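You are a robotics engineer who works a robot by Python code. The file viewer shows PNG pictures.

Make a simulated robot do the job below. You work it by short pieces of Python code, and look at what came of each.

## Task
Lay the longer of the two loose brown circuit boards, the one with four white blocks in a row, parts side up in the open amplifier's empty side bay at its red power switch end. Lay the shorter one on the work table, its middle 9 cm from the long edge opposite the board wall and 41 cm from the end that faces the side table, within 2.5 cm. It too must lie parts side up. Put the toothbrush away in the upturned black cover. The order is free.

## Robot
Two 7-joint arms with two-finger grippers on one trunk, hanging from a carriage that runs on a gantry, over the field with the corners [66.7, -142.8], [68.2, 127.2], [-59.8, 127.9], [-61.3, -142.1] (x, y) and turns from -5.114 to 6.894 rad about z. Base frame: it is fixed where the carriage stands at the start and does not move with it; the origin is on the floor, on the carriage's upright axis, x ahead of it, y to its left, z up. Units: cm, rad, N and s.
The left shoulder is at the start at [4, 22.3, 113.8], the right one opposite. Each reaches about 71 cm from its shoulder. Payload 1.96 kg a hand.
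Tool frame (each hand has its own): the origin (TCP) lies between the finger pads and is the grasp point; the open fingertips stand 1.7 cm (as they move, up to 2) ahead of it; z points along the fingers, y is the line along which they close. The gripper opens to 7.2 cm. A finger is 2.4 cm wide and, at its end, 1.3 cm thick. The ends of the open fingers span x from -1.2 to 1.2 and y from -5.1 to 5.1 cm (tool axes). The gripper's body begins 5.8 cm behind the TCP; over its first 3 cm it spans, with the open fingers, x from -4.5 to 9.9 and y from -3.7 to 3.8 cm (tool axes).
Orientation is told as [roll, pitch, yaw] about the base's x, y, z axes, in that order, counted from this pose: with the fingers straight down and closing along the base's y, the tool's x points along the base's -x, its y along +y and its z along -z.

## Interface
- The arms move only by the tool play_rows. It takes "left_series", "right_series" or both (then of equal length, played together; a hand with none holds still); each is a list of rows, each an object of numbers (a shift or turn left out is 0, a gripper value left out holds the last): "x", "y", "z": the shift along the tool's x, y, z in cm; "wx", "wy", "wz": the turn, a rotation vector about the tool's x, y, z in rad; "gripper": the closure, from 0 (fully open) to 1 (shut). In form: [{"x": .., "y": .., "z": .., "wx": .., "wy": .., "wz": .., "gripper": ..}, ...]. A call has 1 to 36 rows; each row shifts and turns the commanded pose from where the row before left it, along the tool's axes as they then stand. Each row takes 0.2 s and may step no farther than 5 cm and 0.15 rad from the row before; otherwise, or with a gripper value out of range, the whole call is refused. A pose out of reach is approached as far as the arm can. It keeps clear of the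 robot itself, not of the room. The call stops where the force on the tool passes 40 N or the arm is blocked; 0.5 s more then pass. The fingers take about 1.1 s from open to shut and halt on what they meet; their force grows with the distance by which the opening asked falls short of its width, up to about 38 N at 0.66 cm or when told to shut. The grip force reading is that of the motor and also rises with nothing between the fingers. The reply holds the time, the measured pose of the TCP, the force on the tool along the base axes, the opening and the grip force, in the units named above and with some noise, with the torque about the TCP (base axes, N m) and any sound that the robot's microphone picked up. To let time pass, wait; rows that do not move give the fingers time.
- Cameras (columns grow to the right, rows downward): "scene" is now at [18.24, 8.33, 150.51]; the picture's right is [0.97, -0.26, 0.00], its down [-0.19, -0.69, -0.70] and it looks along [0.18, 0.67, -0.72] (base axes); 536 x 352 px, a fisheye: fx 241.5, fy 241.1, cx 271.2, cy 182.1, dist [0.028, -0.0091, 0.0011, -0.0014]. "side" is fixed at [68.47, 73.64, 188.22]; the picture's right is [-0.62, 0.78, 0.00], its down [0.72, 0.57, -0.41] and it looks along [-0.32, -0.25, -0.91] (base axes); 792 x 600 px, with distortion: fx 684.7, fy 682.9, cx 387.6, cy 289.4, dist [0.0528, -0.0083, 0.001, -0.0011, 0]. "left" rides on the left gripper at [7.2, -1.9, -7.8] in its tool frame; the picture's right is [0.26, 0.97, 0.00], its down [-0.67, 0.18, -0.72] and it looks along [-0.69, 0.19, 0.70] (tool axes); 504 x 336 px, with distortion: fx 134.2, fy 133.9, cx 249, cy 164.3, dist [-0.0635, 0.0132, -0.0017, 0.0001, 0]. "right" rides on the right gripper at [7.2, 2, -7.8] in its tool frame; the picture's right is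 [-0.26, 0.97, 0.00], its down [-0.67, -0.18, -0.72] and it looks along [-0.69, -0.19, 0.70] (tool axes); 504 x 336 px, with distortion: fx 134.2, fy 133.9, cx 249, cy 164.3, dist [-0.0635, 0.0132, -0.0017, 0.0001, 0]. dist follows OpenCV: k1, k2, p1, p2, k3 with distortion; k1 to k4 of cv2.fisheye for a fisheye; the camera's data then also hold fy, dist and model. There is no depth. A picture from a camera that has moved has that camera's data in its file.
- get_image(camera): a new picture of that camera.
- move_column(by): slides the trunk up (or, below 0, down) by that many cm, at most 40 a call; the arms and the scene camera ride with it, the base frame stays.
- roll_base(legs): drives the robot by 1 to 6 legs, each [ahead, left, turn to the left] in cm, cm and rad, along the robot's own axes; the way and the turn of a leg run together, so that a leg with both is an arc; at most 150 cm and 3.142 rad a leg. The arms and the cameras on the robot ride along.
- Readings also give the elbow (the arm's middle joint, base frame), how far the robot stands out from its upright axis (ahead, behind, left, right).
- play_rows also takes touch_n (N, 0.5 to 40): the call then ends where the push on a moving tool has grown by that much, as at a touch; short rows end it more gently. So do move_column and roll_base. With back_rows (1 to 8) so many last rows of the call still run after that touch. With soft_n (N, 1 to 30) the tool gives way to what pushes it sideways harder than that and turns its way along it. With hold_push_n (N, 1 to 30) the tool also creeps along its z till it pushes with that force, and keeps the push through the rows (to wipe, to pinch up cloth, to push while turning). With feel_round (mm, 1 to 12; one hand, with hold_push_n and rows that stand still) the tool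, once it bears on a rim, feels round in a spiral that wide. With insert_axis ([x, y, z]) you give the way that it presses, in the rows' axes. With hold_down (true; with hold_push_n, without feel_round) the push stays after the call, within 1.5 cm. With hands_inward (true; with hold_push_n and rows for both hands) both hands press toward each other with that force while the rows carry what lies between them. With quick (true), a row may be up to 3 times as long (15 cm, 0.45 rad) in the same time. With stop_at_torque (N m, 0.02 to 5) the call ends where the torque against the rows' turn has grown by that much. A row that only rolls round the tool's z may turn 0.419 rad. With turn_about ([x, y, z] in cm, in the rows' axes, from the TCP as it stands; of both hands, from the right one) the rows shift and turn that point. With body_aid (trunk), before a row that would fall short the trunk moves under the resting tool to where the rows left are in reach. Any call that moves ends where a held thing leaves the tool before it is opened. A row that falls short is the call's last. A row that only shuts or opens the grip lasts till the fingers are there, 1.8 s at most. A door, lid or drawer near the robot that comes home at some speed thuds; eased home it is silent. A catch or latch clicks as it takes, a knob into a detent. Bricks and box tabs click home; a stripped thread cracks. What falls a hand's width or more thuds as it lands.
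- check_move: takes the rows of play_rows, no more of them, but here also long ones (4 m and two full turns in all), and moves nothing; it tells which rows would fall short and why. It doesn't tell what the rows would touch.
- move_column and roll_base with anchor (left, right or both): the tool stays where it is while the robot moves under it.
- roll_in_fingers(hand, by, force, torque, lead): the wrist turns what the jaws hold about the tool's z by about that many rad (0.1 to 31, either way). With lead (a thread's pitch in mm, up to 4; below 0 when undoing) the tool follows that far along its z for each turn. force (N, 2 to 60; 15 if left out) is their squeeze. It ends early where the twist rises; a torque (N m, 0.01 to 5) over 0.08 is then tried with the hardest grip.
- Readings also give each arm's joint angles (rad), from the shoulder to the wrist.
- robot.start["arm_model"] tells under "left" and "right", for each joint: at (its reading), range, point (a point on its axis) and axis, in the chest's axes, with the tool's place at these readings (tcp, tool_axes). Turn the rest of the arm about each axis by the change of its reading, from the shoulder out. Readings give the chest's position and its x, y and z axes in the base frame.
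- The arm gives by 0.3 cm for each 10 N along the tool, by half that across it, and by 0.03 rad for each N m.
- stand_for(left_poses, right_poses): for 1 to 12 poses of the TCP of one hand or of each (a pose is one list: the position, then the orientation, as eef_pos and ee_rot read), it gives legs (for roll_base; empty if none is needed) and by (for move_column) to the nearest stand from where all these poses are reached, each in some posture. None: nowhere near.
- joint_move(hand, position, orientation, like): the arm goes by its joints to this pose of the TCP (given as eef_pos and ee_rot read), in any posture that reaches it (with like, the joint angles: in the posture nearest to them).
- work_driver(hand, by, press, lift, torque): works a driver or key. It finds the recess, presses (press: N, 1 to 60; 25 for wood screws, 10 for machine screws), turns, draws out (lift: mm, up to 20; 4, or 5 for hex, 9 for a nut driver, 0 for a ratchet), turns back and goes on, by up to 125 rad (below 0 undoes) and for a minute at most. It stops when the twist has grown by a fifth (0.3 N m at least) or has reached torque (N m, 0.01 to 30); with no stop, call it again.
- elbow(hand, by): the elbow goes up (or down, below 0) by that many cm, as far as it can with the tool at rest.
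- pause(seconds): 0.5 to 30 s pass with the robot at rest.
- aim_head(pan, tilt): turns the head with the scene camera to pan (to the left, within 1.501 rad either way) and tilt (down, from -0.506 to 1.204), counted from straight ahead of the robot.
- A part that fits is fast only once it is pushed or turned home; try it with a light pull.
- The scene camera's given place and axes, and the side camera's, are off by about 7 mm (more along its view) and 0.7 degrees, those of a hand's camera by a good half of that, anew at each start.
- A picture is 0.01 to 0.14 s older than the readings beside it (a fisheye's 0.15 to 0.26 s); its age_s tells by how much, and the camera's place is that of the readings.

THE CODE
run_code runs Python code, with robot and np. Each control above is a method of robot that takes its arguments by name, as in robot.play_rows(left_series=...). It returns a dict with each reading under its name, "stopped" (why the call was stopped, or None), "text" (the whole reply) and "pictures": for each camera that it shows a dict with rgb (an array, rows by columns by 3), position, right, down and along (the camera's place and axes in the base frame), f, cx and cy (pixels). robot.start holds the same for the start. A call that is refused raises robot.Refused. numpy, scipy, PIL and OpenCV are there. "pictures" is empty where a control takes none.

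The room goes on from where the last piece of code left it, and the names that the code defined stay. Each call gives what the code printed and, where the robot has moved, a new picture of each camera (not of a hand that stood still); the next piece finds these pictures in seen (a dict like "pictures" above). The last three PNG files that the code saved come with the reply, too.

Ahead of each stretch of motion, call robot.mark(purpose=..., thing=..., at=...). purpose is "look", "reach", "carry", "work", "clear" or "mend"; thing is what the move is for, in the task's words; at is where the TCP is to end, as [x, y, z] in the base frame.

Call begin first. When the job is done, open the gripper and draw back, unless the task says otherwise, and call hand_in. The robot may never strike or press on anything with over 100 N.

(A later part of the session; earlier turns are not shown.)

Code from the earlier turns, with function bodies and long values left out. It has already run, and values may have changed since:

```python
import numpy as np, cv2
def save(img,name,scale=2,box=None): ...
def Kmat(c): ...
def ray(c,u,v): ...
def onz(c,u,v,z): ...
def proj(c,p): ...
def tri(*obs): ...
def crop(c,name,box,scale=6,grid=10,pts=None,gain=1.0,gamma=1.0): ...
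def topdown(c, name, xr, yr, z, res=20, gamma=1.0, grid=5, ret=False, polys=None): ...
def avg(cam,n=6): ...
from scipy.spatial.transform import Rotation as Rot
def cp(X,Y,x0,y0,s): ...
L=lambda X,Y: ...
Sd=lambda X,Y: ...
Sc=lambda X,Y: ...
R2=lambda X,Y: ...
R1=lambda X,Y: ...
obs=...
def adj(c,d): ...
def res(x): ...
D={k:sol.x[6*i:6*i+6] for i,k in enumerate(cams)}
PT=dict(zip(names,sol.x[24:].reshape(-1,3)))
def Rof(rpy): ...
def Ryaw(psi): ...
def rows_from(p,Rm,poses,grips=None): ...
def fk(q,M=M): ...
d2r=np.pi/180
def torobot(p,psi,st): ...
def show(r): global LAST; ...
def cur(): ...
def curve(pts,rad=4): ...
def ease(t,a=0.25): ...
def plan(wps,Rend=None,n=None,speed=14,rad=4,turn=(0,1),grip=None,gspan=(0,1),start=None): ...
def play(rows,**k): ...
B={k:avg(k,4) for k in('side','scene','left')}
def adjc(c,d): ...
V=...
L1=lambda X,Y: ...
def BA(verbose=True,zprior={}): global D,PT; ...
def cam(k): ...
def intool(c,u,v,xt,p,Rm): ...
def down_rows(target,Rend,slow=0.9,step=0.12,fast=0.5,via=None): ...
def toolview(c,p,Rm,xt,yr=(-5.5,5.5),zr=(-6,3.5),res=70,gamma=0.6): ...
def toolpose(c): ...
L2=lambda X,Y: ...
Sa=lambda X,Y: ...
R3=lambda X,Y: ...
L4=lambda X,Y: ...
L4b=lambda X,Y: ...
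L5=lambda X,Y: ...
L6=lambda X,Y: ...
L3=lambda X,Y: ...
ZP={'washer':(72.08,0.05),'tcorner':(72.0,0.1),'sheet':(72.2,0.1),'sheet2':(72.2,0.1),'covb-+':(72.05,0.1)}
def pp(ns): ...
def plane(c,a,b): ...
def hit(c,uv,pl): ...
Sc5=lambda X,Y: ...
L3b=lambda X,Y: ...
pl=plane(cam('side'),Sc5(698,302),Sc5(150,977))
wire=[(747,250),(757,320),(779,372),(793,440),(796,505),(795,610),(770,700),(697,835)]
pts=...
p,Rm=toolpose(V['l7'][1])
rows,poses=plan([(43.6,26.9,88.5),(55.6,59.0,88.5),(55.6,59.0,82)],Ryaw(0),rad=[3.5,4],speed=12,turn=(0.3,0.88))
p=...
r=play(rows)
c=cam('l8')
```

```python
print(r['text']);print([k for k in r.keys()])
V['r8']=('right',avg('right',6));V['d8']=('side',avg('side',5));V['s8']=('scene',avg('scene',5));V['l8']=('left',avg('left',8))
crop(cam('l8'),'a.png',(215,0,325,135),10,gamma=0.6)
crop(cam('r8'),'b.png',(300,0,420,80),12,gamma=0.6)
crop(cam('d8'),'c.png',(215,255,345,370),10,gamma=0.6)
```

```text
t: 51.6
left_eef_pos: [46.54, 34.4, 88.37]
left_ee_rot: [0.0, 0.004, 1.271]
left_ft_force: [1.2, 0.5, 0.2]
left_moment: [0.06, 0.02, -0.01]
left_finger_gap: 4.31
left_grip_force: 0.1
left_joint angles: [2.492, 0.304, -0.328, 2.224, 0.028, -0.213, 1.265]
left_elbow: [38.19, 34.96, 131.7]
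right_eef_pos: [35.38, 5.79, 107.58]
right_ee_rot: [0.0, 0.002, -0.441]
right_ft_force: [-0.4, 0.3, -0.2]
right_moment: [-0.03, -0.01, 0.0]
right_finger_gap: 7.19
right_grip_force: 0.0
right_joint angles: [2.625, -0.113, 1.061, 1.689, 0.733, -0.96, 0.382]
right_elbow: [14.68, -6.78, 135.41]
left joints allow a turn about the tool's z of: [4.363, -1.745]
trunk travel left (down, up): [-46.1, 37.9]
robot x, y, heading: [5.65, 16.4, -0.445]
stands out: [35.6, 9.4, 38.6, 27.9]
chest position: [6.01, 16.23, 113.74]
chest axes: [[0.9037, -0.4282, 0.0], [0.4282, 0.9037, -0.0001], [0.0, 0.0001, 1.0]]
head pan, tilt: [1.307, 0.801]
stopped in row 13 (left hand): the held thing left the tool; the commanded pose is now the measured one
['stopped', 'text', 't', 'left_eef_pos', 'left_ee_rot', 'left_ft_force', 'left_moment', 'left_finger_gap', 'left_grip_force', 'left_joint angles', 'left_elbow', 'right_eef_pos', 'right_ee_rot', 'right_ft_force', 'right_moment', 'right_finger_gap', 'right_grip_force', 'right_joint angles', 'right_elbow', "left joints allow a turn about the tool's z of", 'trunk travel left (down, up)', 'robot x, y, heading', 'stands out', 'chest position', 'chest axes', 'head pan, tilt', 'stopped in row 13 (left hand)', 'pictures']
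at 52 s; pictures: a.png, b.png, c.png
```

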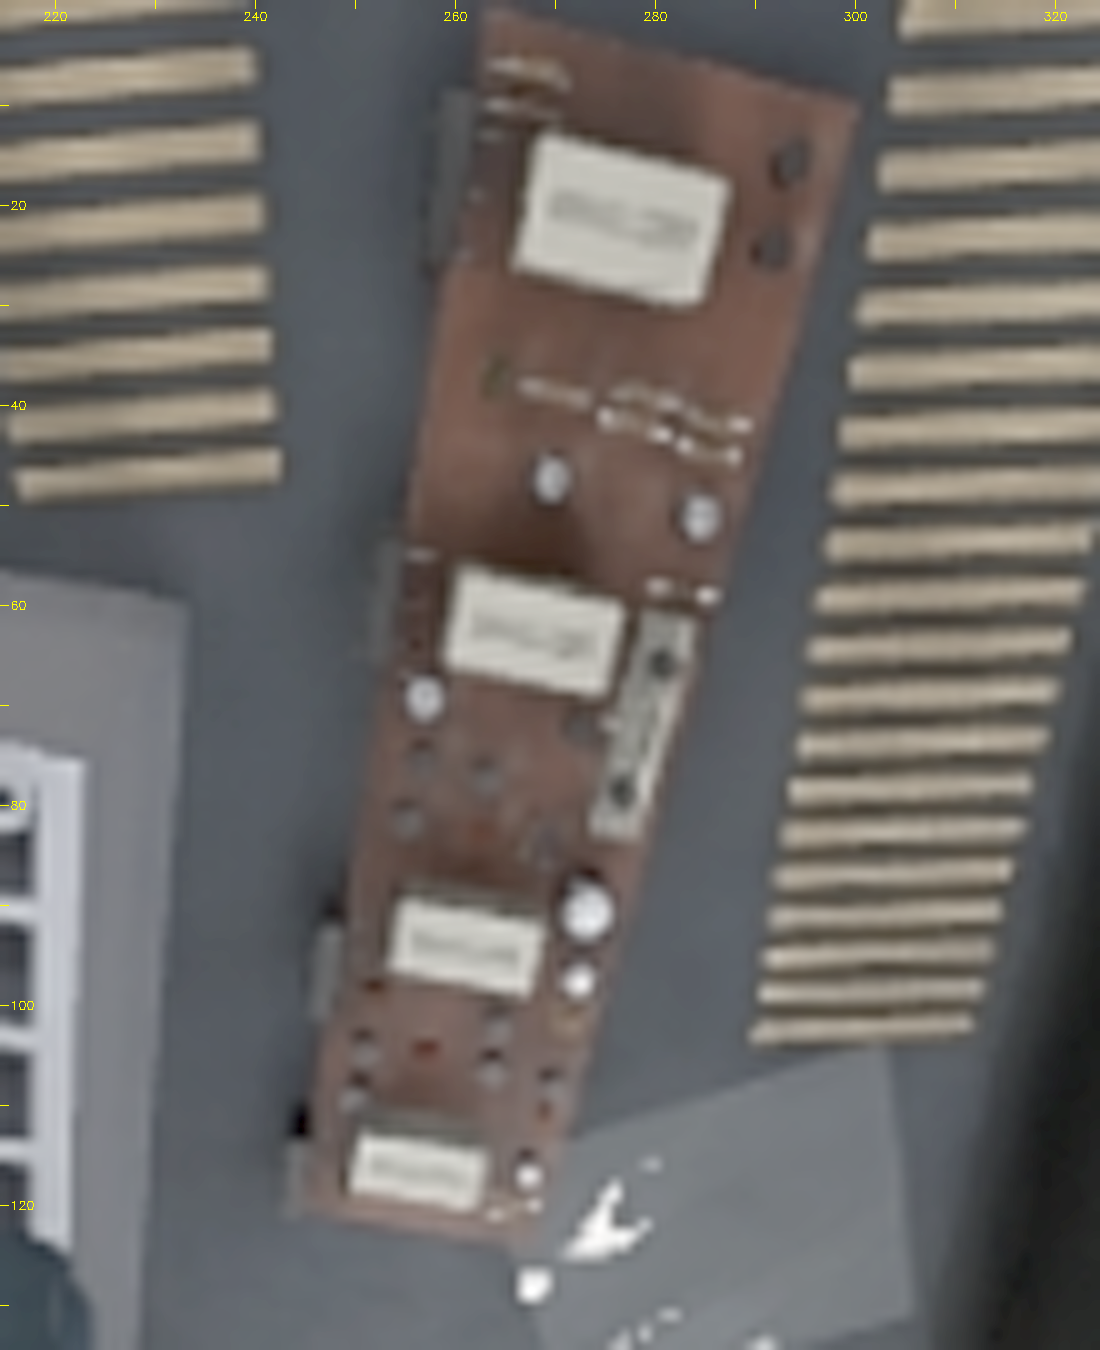

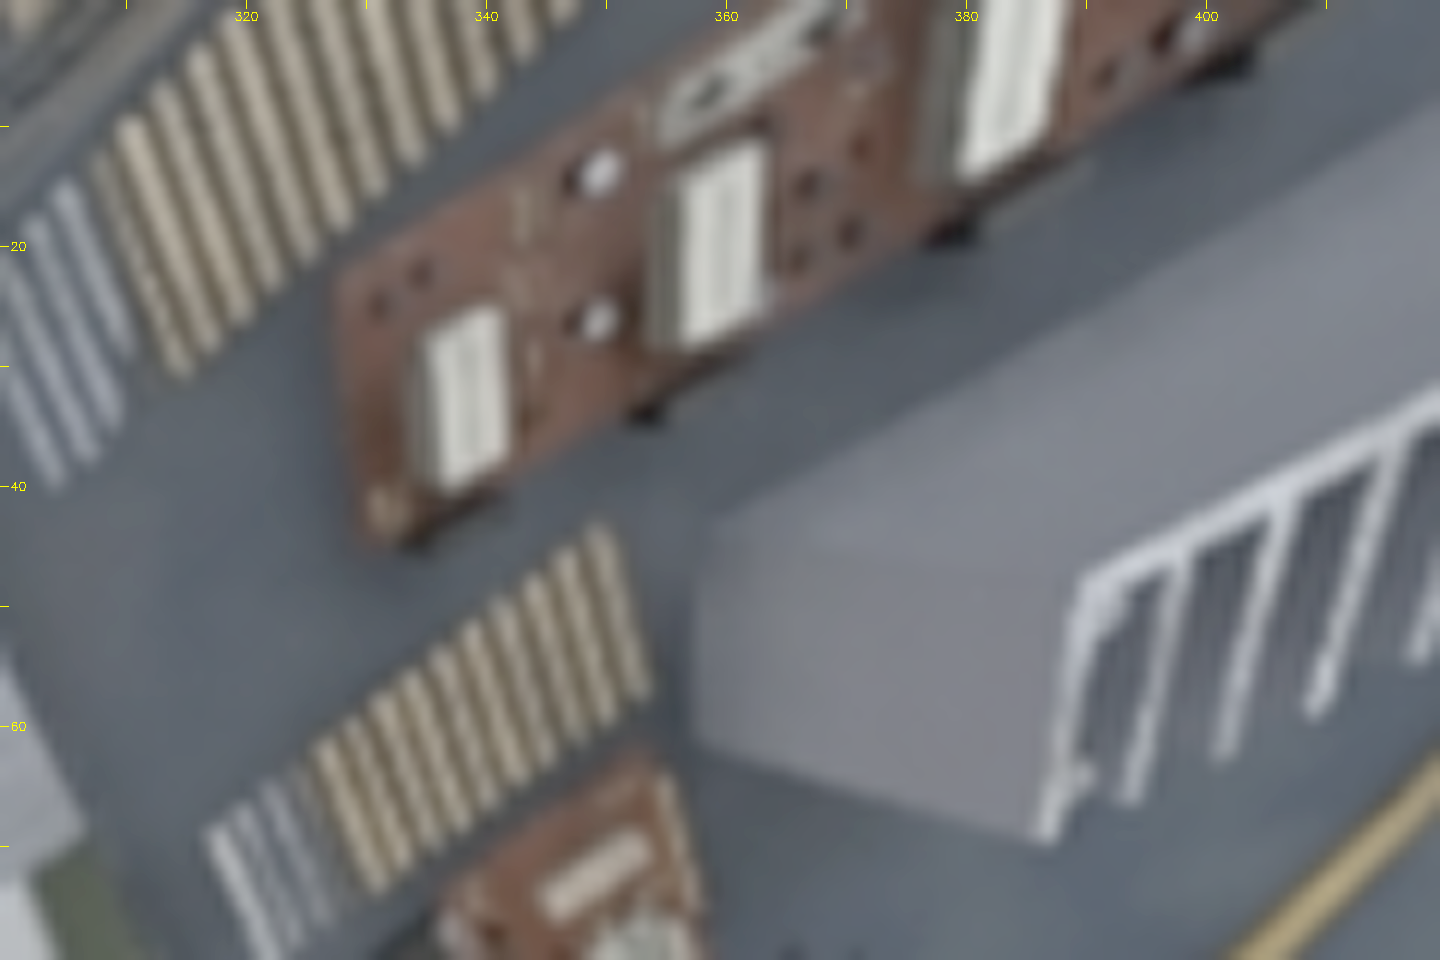

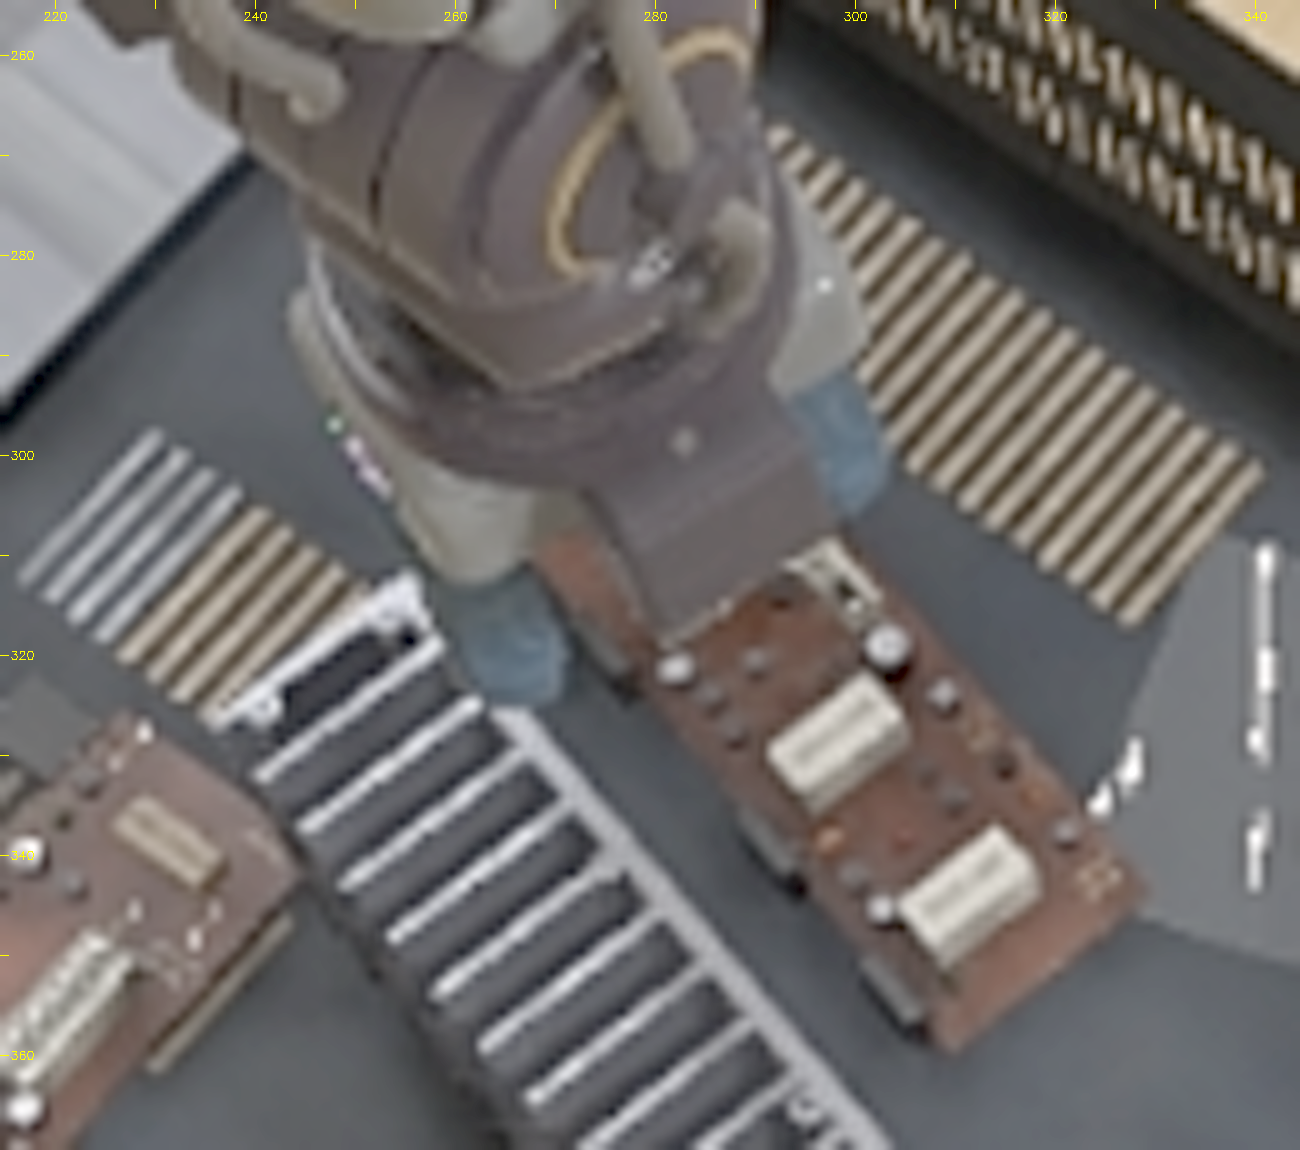

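```python
L8=lambda X,Y:(cam('l8'),*cp(X,Y,215,0,10))
R8=lambda X,Y:(cam('r8'),*cp(X,Y,300,0,12))
D8=lambda X,Y:(cam('d8'),*cp(X,Y,215,255,10))
N={}
for nm,o in{'--':[L8(859,100),R8(335,268)],'+-':[L8(483,5),R8(368,553)],'-+':[L8(537,1246),D8(1152,893)],'++':[L8(303,1214),D8(950,1056)],
 'b1':[L8(622,218),R8(468,398)],'b2':[L8(534,631),R8(722,243)],'b3':[L8(466,946),D8(830,732)],'b4':[L8(419,1170),D8(962,887)],
 'b1 far+':[L8(514,265),R8(510,455)],'b1 far-':[L8(702,308),R8(500,302)],'b1 near+':[L8(541,129),R8(441,497)],'b1 near-':[L8(731,180),R8(425,345)],
 'cap':[L8(587,912),D8(886,643)],'conn':[L8(621,791),D8(845,591),R8(820,32)],'t3':[L8(323,972),D8(765,842),R8(1035,197)],'scap':[L8(552,478),R8(598,322)]}.items():
    N[nm]=tri(*o)[0];print(nm,tri(*o))
ev=N['-+']-N['--'];ev[2]=0;ev/=np.linalg.norm(ev);eu=np.array([ev[1],-ev[0],0]);print(np.arctan2(ev[1],ev[0])/d2r)
for n,p in list(N.items())+[(k,PT[k]) for k in('H--','H-+','cov--','cov-+')]: d=p-N['--'];print(n,'u,v,z',round(d@eu,2),round(d@ev,2),p[2].round(2))
print(PT['cov--'],PT['cov-+'])
```

```text
-- (array([39.89, 25.19, 72.4 ]), [0.01, 0.01])
+- (array([44.5 , 24.31, 72.46]), [0.04, 0.04])
-+ (array([43.07, 40.43, 72.58]), [0.16, 0.16])
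++ (array([47.59, 39.62, 72.51]), [0.16, 0.16])
b1 (array([42.91, 26.16, 73.79]), [0.07, 0.07])
b2 (array([43.72, 30.26, 73.89]), [0.05, 0.05])
b3 (array([44.65, 34.38, 73.97]), [0.12, 0.12])
b4 (array([45.39, 38.13, 73.93]), [0.12, 0.12])
b1 far+ (array([44.21, 26.52, 73.95]), [0.1, 0.1])
b1 far- (array([41.89, 26.96, 73.91]), [0.09, 0.09])
b1 near+ (array([43.98, 25.35, 73.87]), [0.15, 0.15])
b1 near- (array([41.66, 25.83, 73.62]), [0.11, 0.11])
cap (array([42.75, 33.98, 73.85]), [0.09, 0.09])
conn (array([42.28, 32.43, 73.  ]), [0.16, 0.07, 0.11])
t3 (array([46.89, 34.77, 73.63]), [0.11, 0.09, 0.04])
scap (array([43.54, 28.59, 73.27]), [0.1, 0.1])
78.2136963603469
-- u,v,z 0.0 0.0 72.4
+- u,v,z 4.69 0.08 72.46
-+ u,v,z 0.0 15.57 72.58
++ u,v,z 4.59 15.7 72.51
b1 u,v,z 2.76 1.57 73.79
b2 u,v,z 2.71 5.75 73.89
b3 u,v,z 2.78 9.97 73.97
b4 u,v,z 2.74 13.79 73.93
b1 far+ u,v,z 3.96 2.18 73.95
b1 far- u,v,z 1.6 2.14 73.91
b1 near+ u,v,z 3.97 0.99 73.87
b1 near- u,v,z 1.6 0.99 73.62
cap u,v,z 1.0 9.19 73.85
conn u,v,z 0.86 7.58 73.0
t3 u,v,z 4.9 10.81 73.63
scap u,v,z 2.88 4.07 73.27
H-- u,v,z 7.71 6.45 82.64
H-+ u,v,z 7.46 23.87 82.69
cov-- u,v,z -4.57 -8.7 84.63
cov-+ u,v,z -11.73 22.7 84.94
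[33.63458577 17.6053248  84.63149902] [33.0390611  49.80546641 84.94261379]
at 52 s; pictures: none, as the robot has not moved
```

```python
def Rlean(psi,beta): return Ryaw(psi*d2r)@Rot.from_rotvec([0,beta*d2r,0]).as_matrix()
robot.mark(purpose='mend',thing='longer circuit board',at=[44.87,34.33,74.5])
rows,poses=plan([(44.9,34.33,84),(44.9,34.33,79.3)],Rlean(-11.7,-5.4),rad=3,grip=(0.42,0.7),gspan=(0,0.5),turn=(0,0.95))
print(len(rows),robot.check_move(left_series=rows)['text'])
r=play(rows)
V['l9']=('left',avg('left',6));V['d9']=('side',avg('side',4));V['r9']=('right',avg('right',4))
c=cam('l9')
crop(c,'a.png',(150,40,350,225),7,gamma=0.55,pts=proj(c,[N[k] for k in('b1','b2','b3','b4','cap','--','+-','-+','++')]+[PT['H--']]))
p,Rm=cur()
hp=np.array([[9.9,-1.5,-8.7],[9.3,-3.6,-8.7],[-4.5,1.6,-5.8],[-4.5,-1.6,-5.8],[-4.5,1.6,-8.8],[-4.5,-1.6,-8.8]])@Rm.T+p;print(hp.round(2))
crop(cam('d9'),'b.png',(240,250,350,370),10,gamma=0.6,pts=proj(cam('d9'),hp))
crop(cam('r9'),'c.png',(300,0,480,100),8,gamma=0.6,pts=proj(cam('r9'),hp))
```

```text
15 every row is in reach
stop: None | t 55.0 pos [44.85, 34.16, 79.3] rot [0.003, -0.094, -0.204] F [0.2, 0.2, 0.1] M [0.0, 0.0, 0.02] gap 2.31 grip 0.0
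 q [2.08, 0.248, -0.325, 2.175, -0.176, 0.195, -0.154] elbow [43.21, 31.06, 123.84] chest [6.01, 16.24, 113.74]
  * left joints allow a turn about the tool's z of: [2.967, -3.316]
[[34.09 34.83 87.03]
 [34.25 32.65 87.08]
 [49.02 34.91 85.5 ]
 [48.38 31.78 85.49]
 [48.75 34.96 88.49]
 [48.1  31.83 88.48]]
at 55 s; pictures: scene, left, side, a.png, b.png, c.png
```

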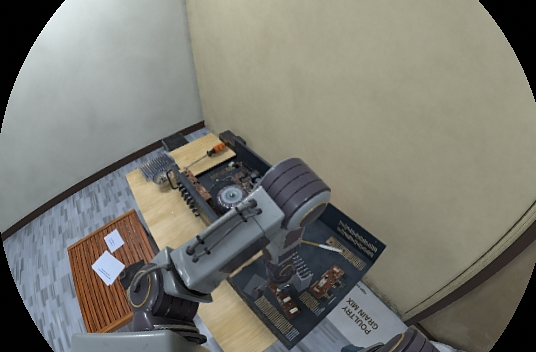

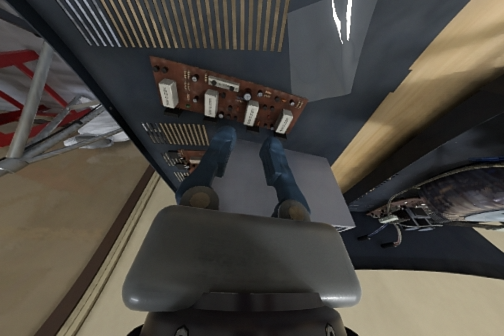

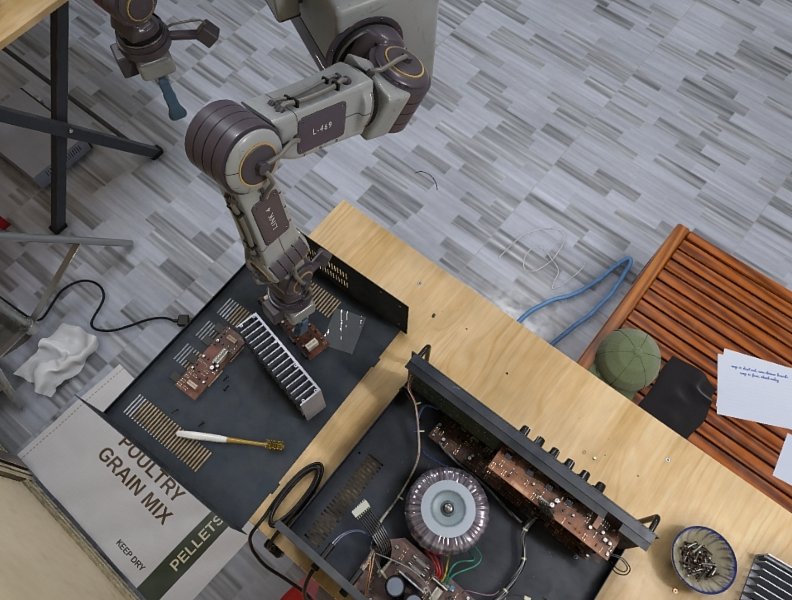

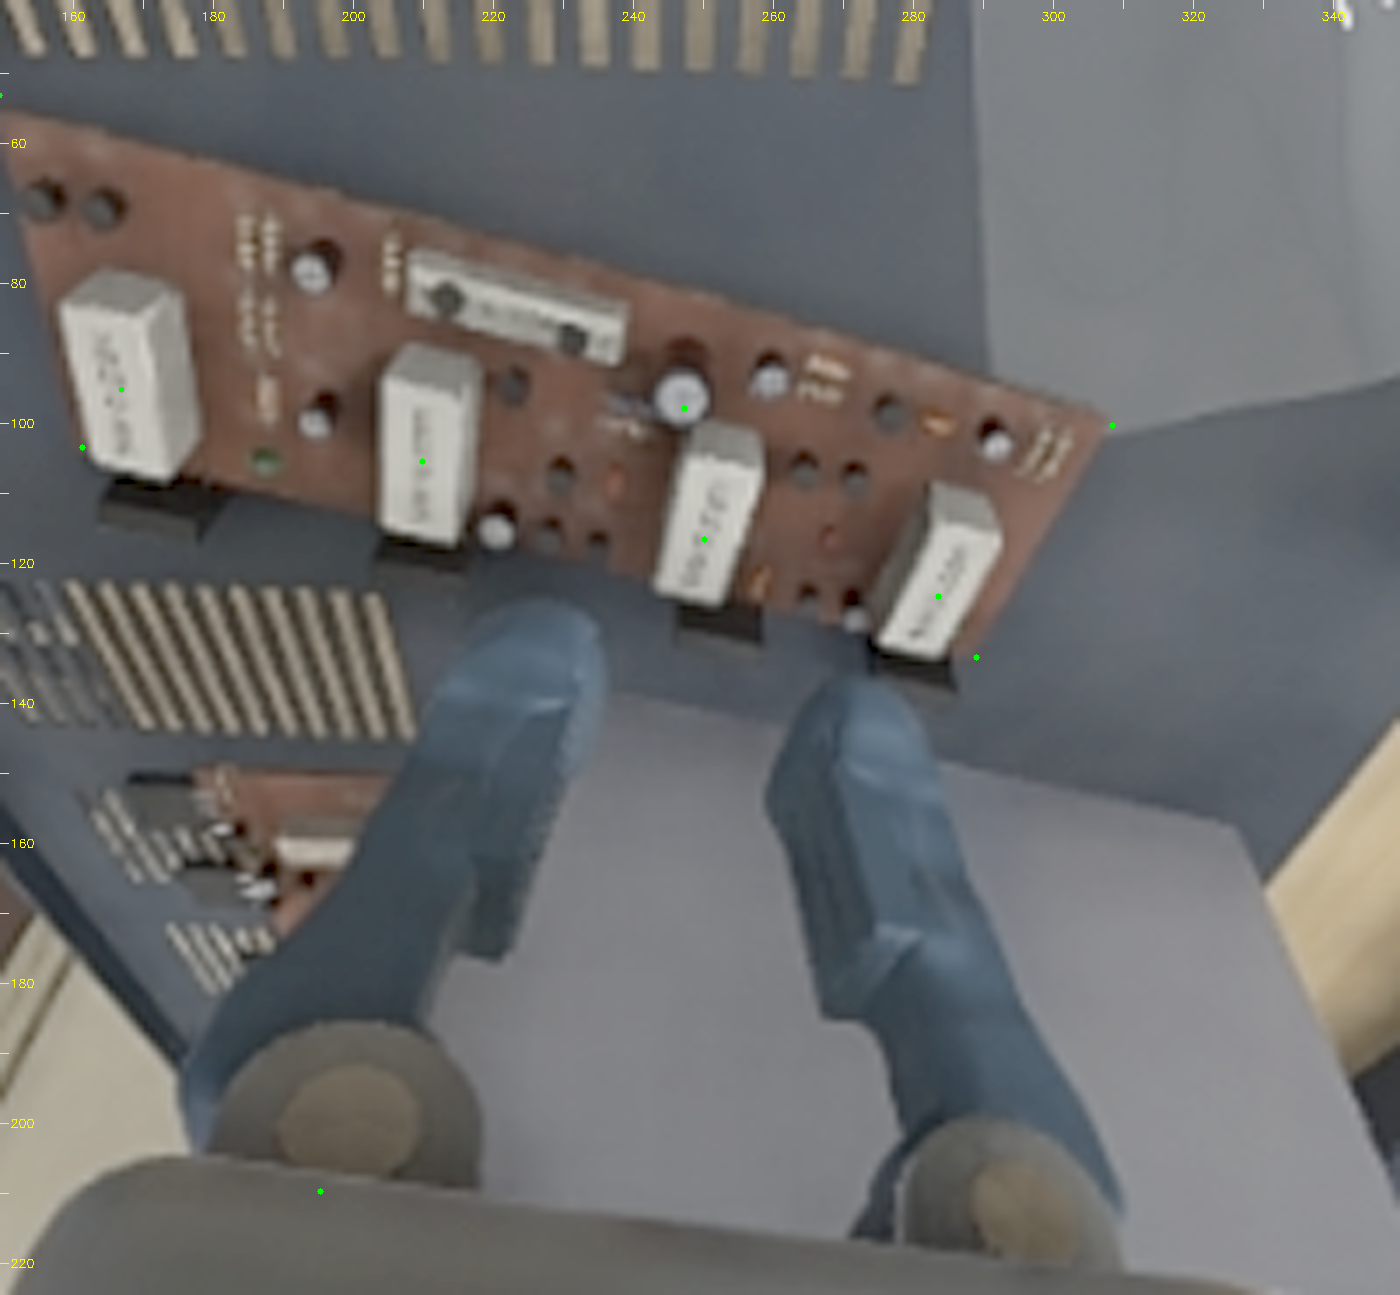

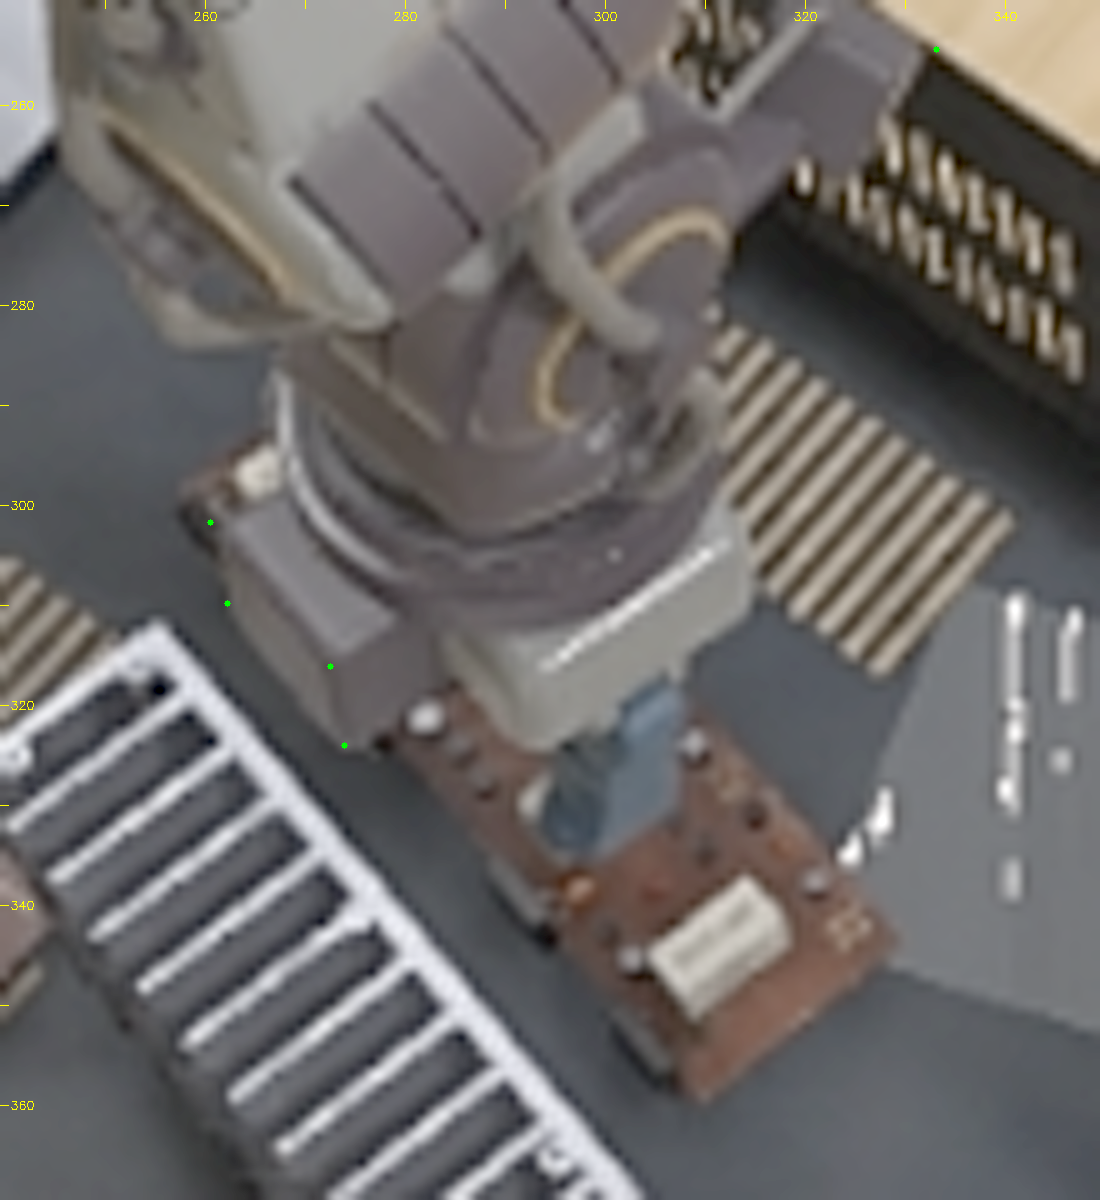

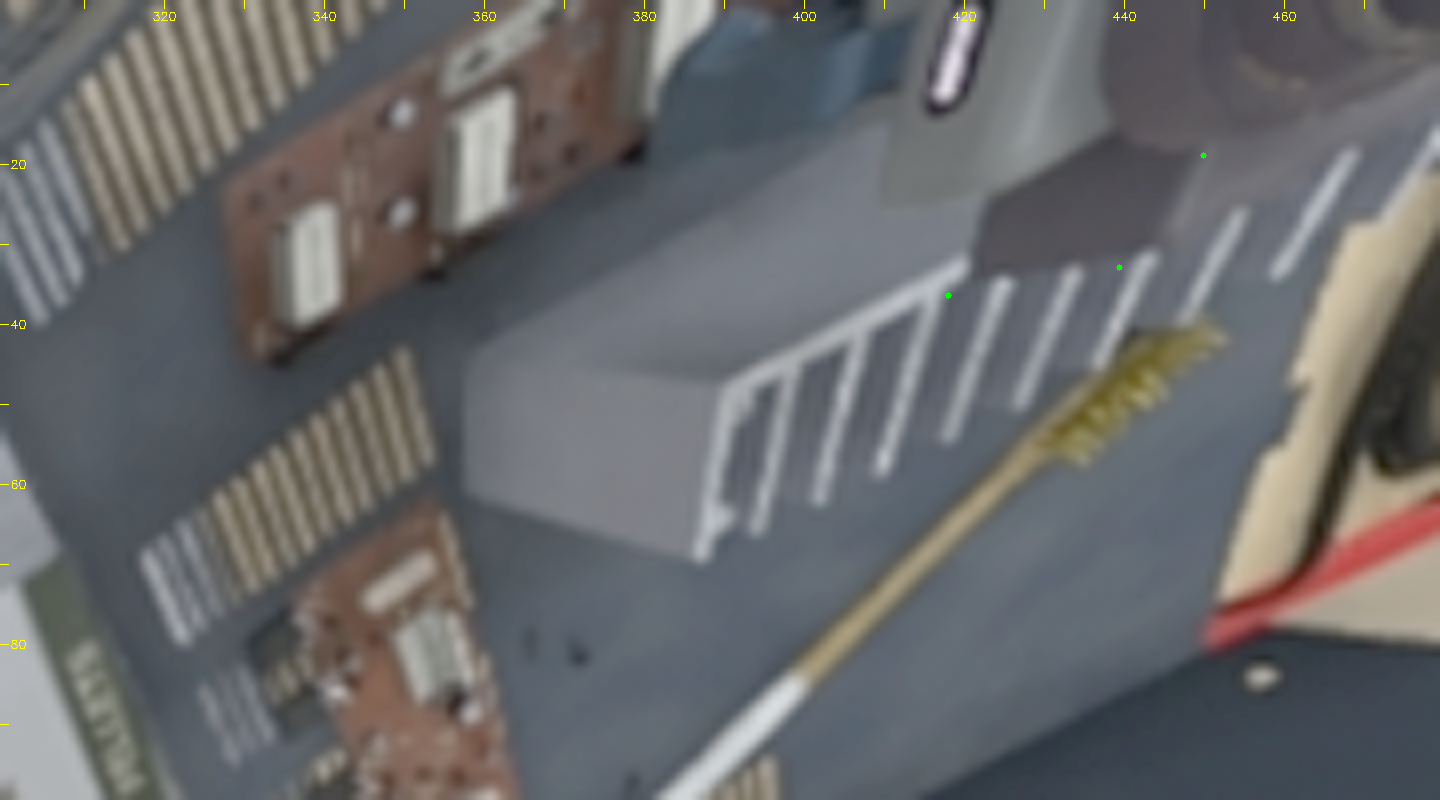

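```python
rows=down_rows((44.82,34.33,74.25),Rlean(-11.7,-5.4),slow=1.2,fast=0.45,via=[(44.82,34.33,78)])
r=play(rows,touch_n=2.5)
V['l10']=('left',avg('left',4));c=cam('l10')
crop(c,'a.png',(130,60,370,225),6,gamma=0.55)
```

```text
stop: stopped in row 18 (left hand): the force on the tool changed by as much as was asked; the commanded pose now lies on the row's line, as far along as the tool got | t 59.0 pos [44.85, 34.55, 74.61] rot [-0.004, -0.095, -0.202] F [-0.6, -0.4, 0.5] M [0.02, -0.03, -0.01] gap 2.31 grip 0.0
 q [1.89, 0.291, -0.269, 2.04, -0.187, 0.253, -0.15] elbow [44.55, 31.45, 118.95] chest [6.01, 16.24, 113.74]
  * left joints allow a turn about the tool's z of: [3.316, -3.491]
  * stopped in row 18 (left hand): the force on the tool changed by as much as was asked; the commanded pose now lies on the row's line, as far along as the tool got
at 59 s; pictures: scene, left, side, a.png
```

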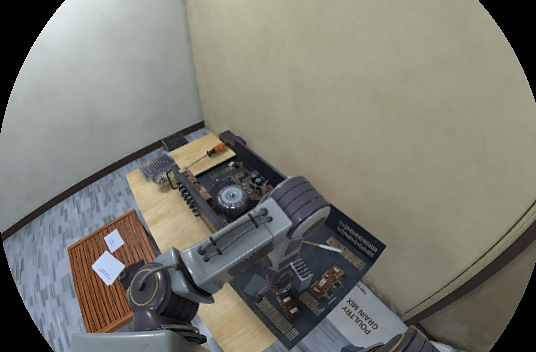

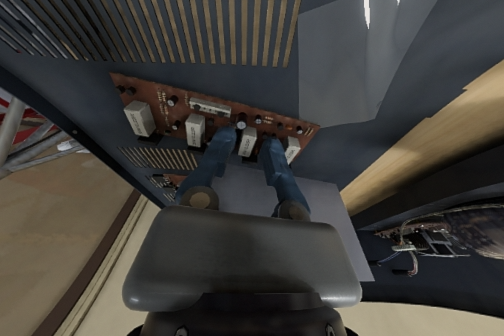

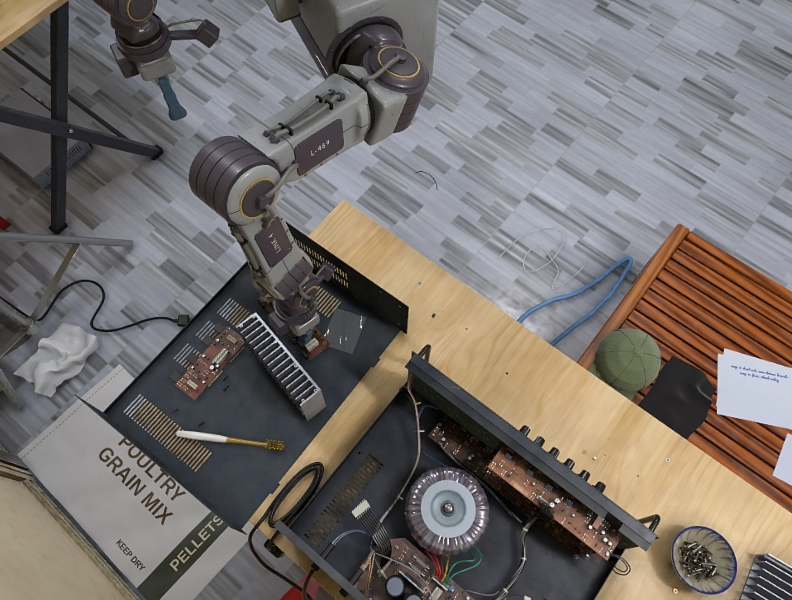

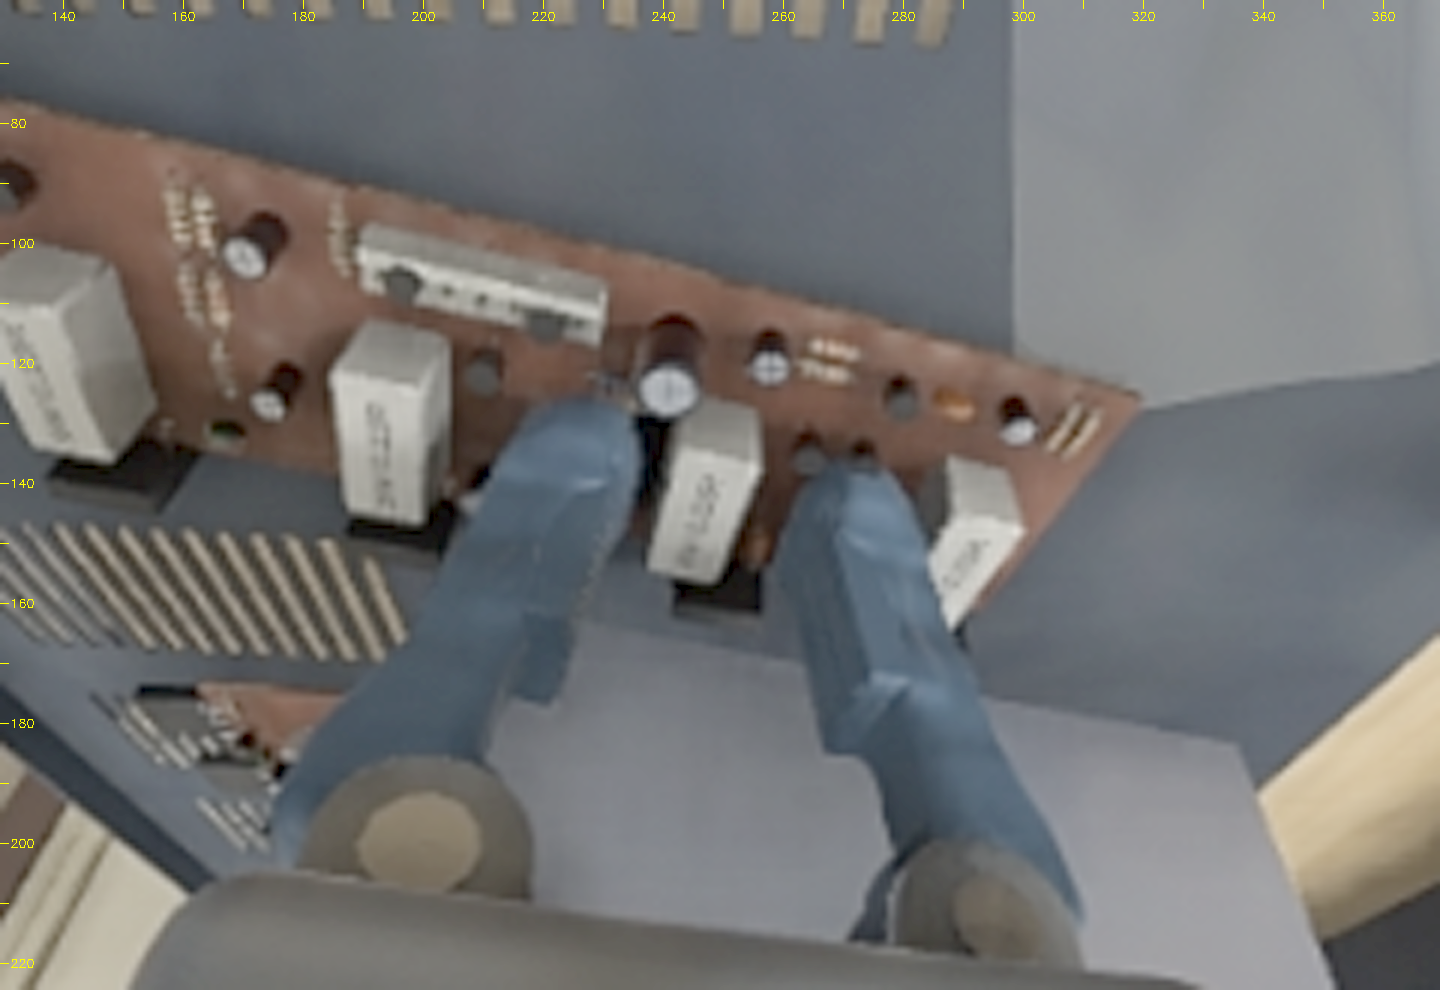

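```python
r=play([{'y':-0.1,'gripper':0.77},{'gripper':0.84},{'gripper':0.92},{'gripper':1.0}])
V['l11']=('left',avg('left',4));c=cam('l11')
crop(c,'a.png',(100,60,370,225),5,gamma=0.55)
```

```text
stop: None | t 60.4 pos [44.84, 34.36, 74.58] rot [-0.004, -0.095, -0.202] F [0.6, -0.5, -0.6] M [0.0, 0.0, 0.02] gap 1.07 grip 38.2
 q [1.888, 0.29, -0.267, 2.042, -0.185, 0.255, -0.148] elbow [44.59, 31.15, 119.04] chest [6.01, 16.24, 113.74]
  * left joints allow a turn about the tool's z of: [3.316, -3.491]
at 60 s; pictures: scene, left, side, a.png
```

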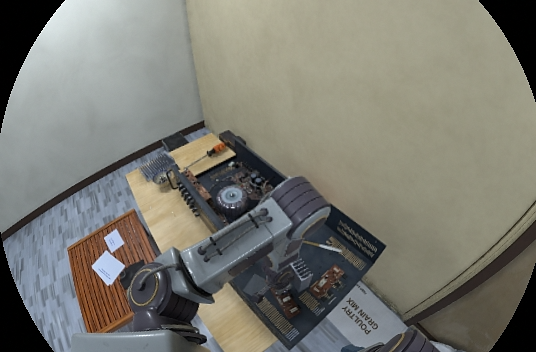

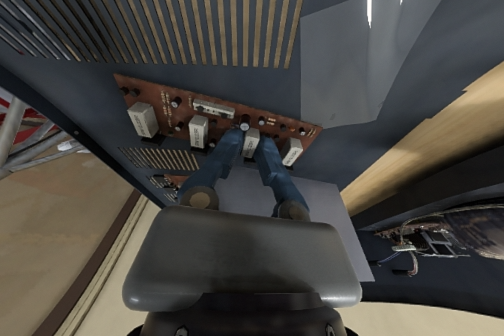

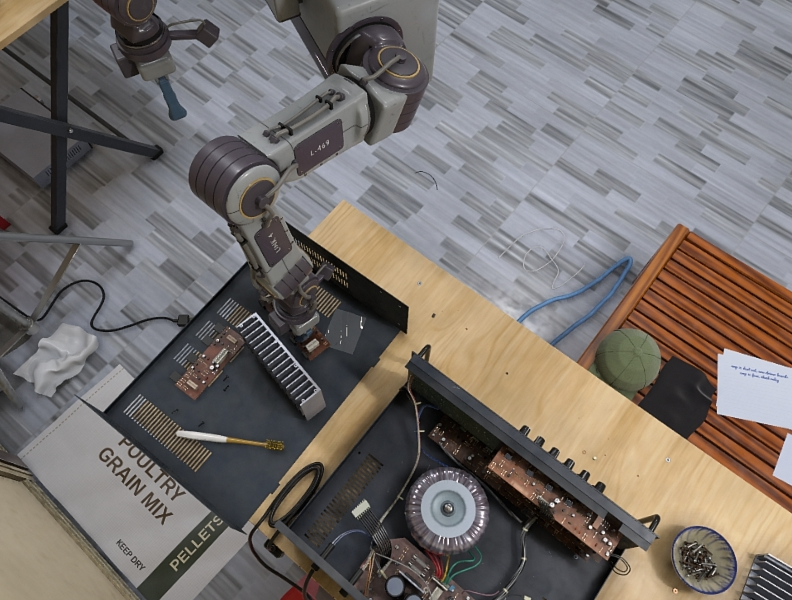

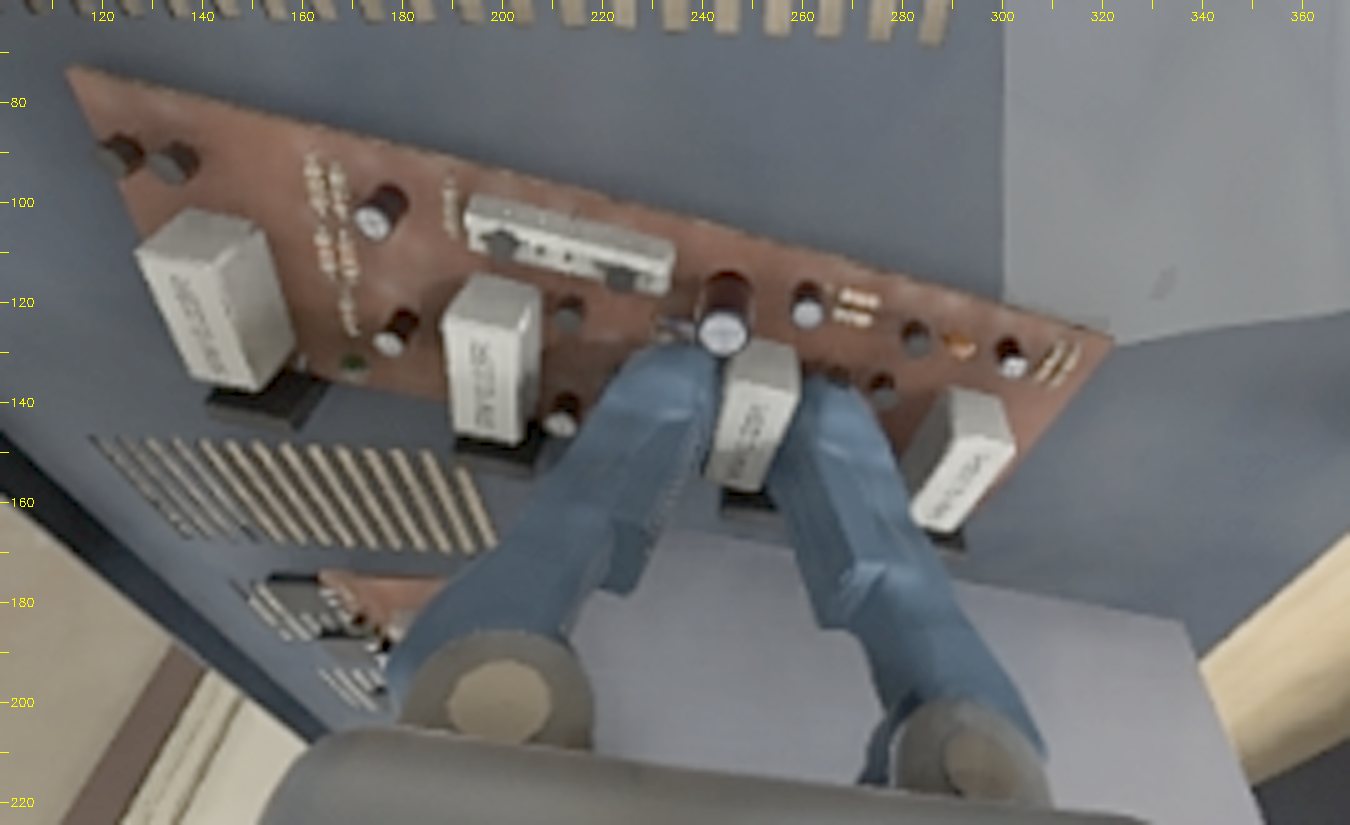

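```python
robot.mark(purpose='carry',thing='longer circuit board',at=[57,59.5,75.8])
rows,poses=plan([(44.84,34.36,79.5)],Rlean(-11.7,-5.4),speed=5)
r=play(rows)
def shift(c,ref,boxes):
    out=[]
    for x0,y0,x1,y1 in boxes:
        up=lambda im:cv2.resize(cv2.cvtColor(im,cv2.COLOR_RGB2GRAY),None,fx=4,fy=4,interpolation=cv2.INTER_CUBIC)
        m=cv2.matchTemplate(up(c['rgb'][y0-6:y1+6,x0-6:x1+6]),up(ref['rgb'][y0:y1,x0:x1]),cv2.TM_CCOEFF_NORMED)
        _,mx,_,l=cv2.minMaxLoc(m);out.append((l[0]/4-6,l[1]/4-6,round(mx,2)))
    return out
BX=[(128,98,160,135),(186,98,235,148),(278,120,305,160)]
c=avg('left',3);print(shift(c,V['l11'][1],BX))
crop(c,'a.png',(100,60,370,225),5,gamma=0.55)
```

```text
stop: None | t 62.2 pos [44.74, 34.56, 79.59] rot [-0.002, -0.095, -0.202] F [0.0, -0.5, -0.9] M [0.0, 0.0, 0.03] gap 1.07 grip 38.0
 q [2.098, 0.262, -0.339, 2.187, -0.187, 0.194, -0.173] elbow [43.08, 31.72, 124.2] chest [6.01, 16.23, 113.74]
  * left joints allow a turn about the tool's z of: [2.967, -3.316]
[(0.0, -0.25, 0.96), (0.0, 0.0, 0.98), (0.0, 0.0, 0.99)]
at 62 s; pictures: scene, left, side, a.png
```

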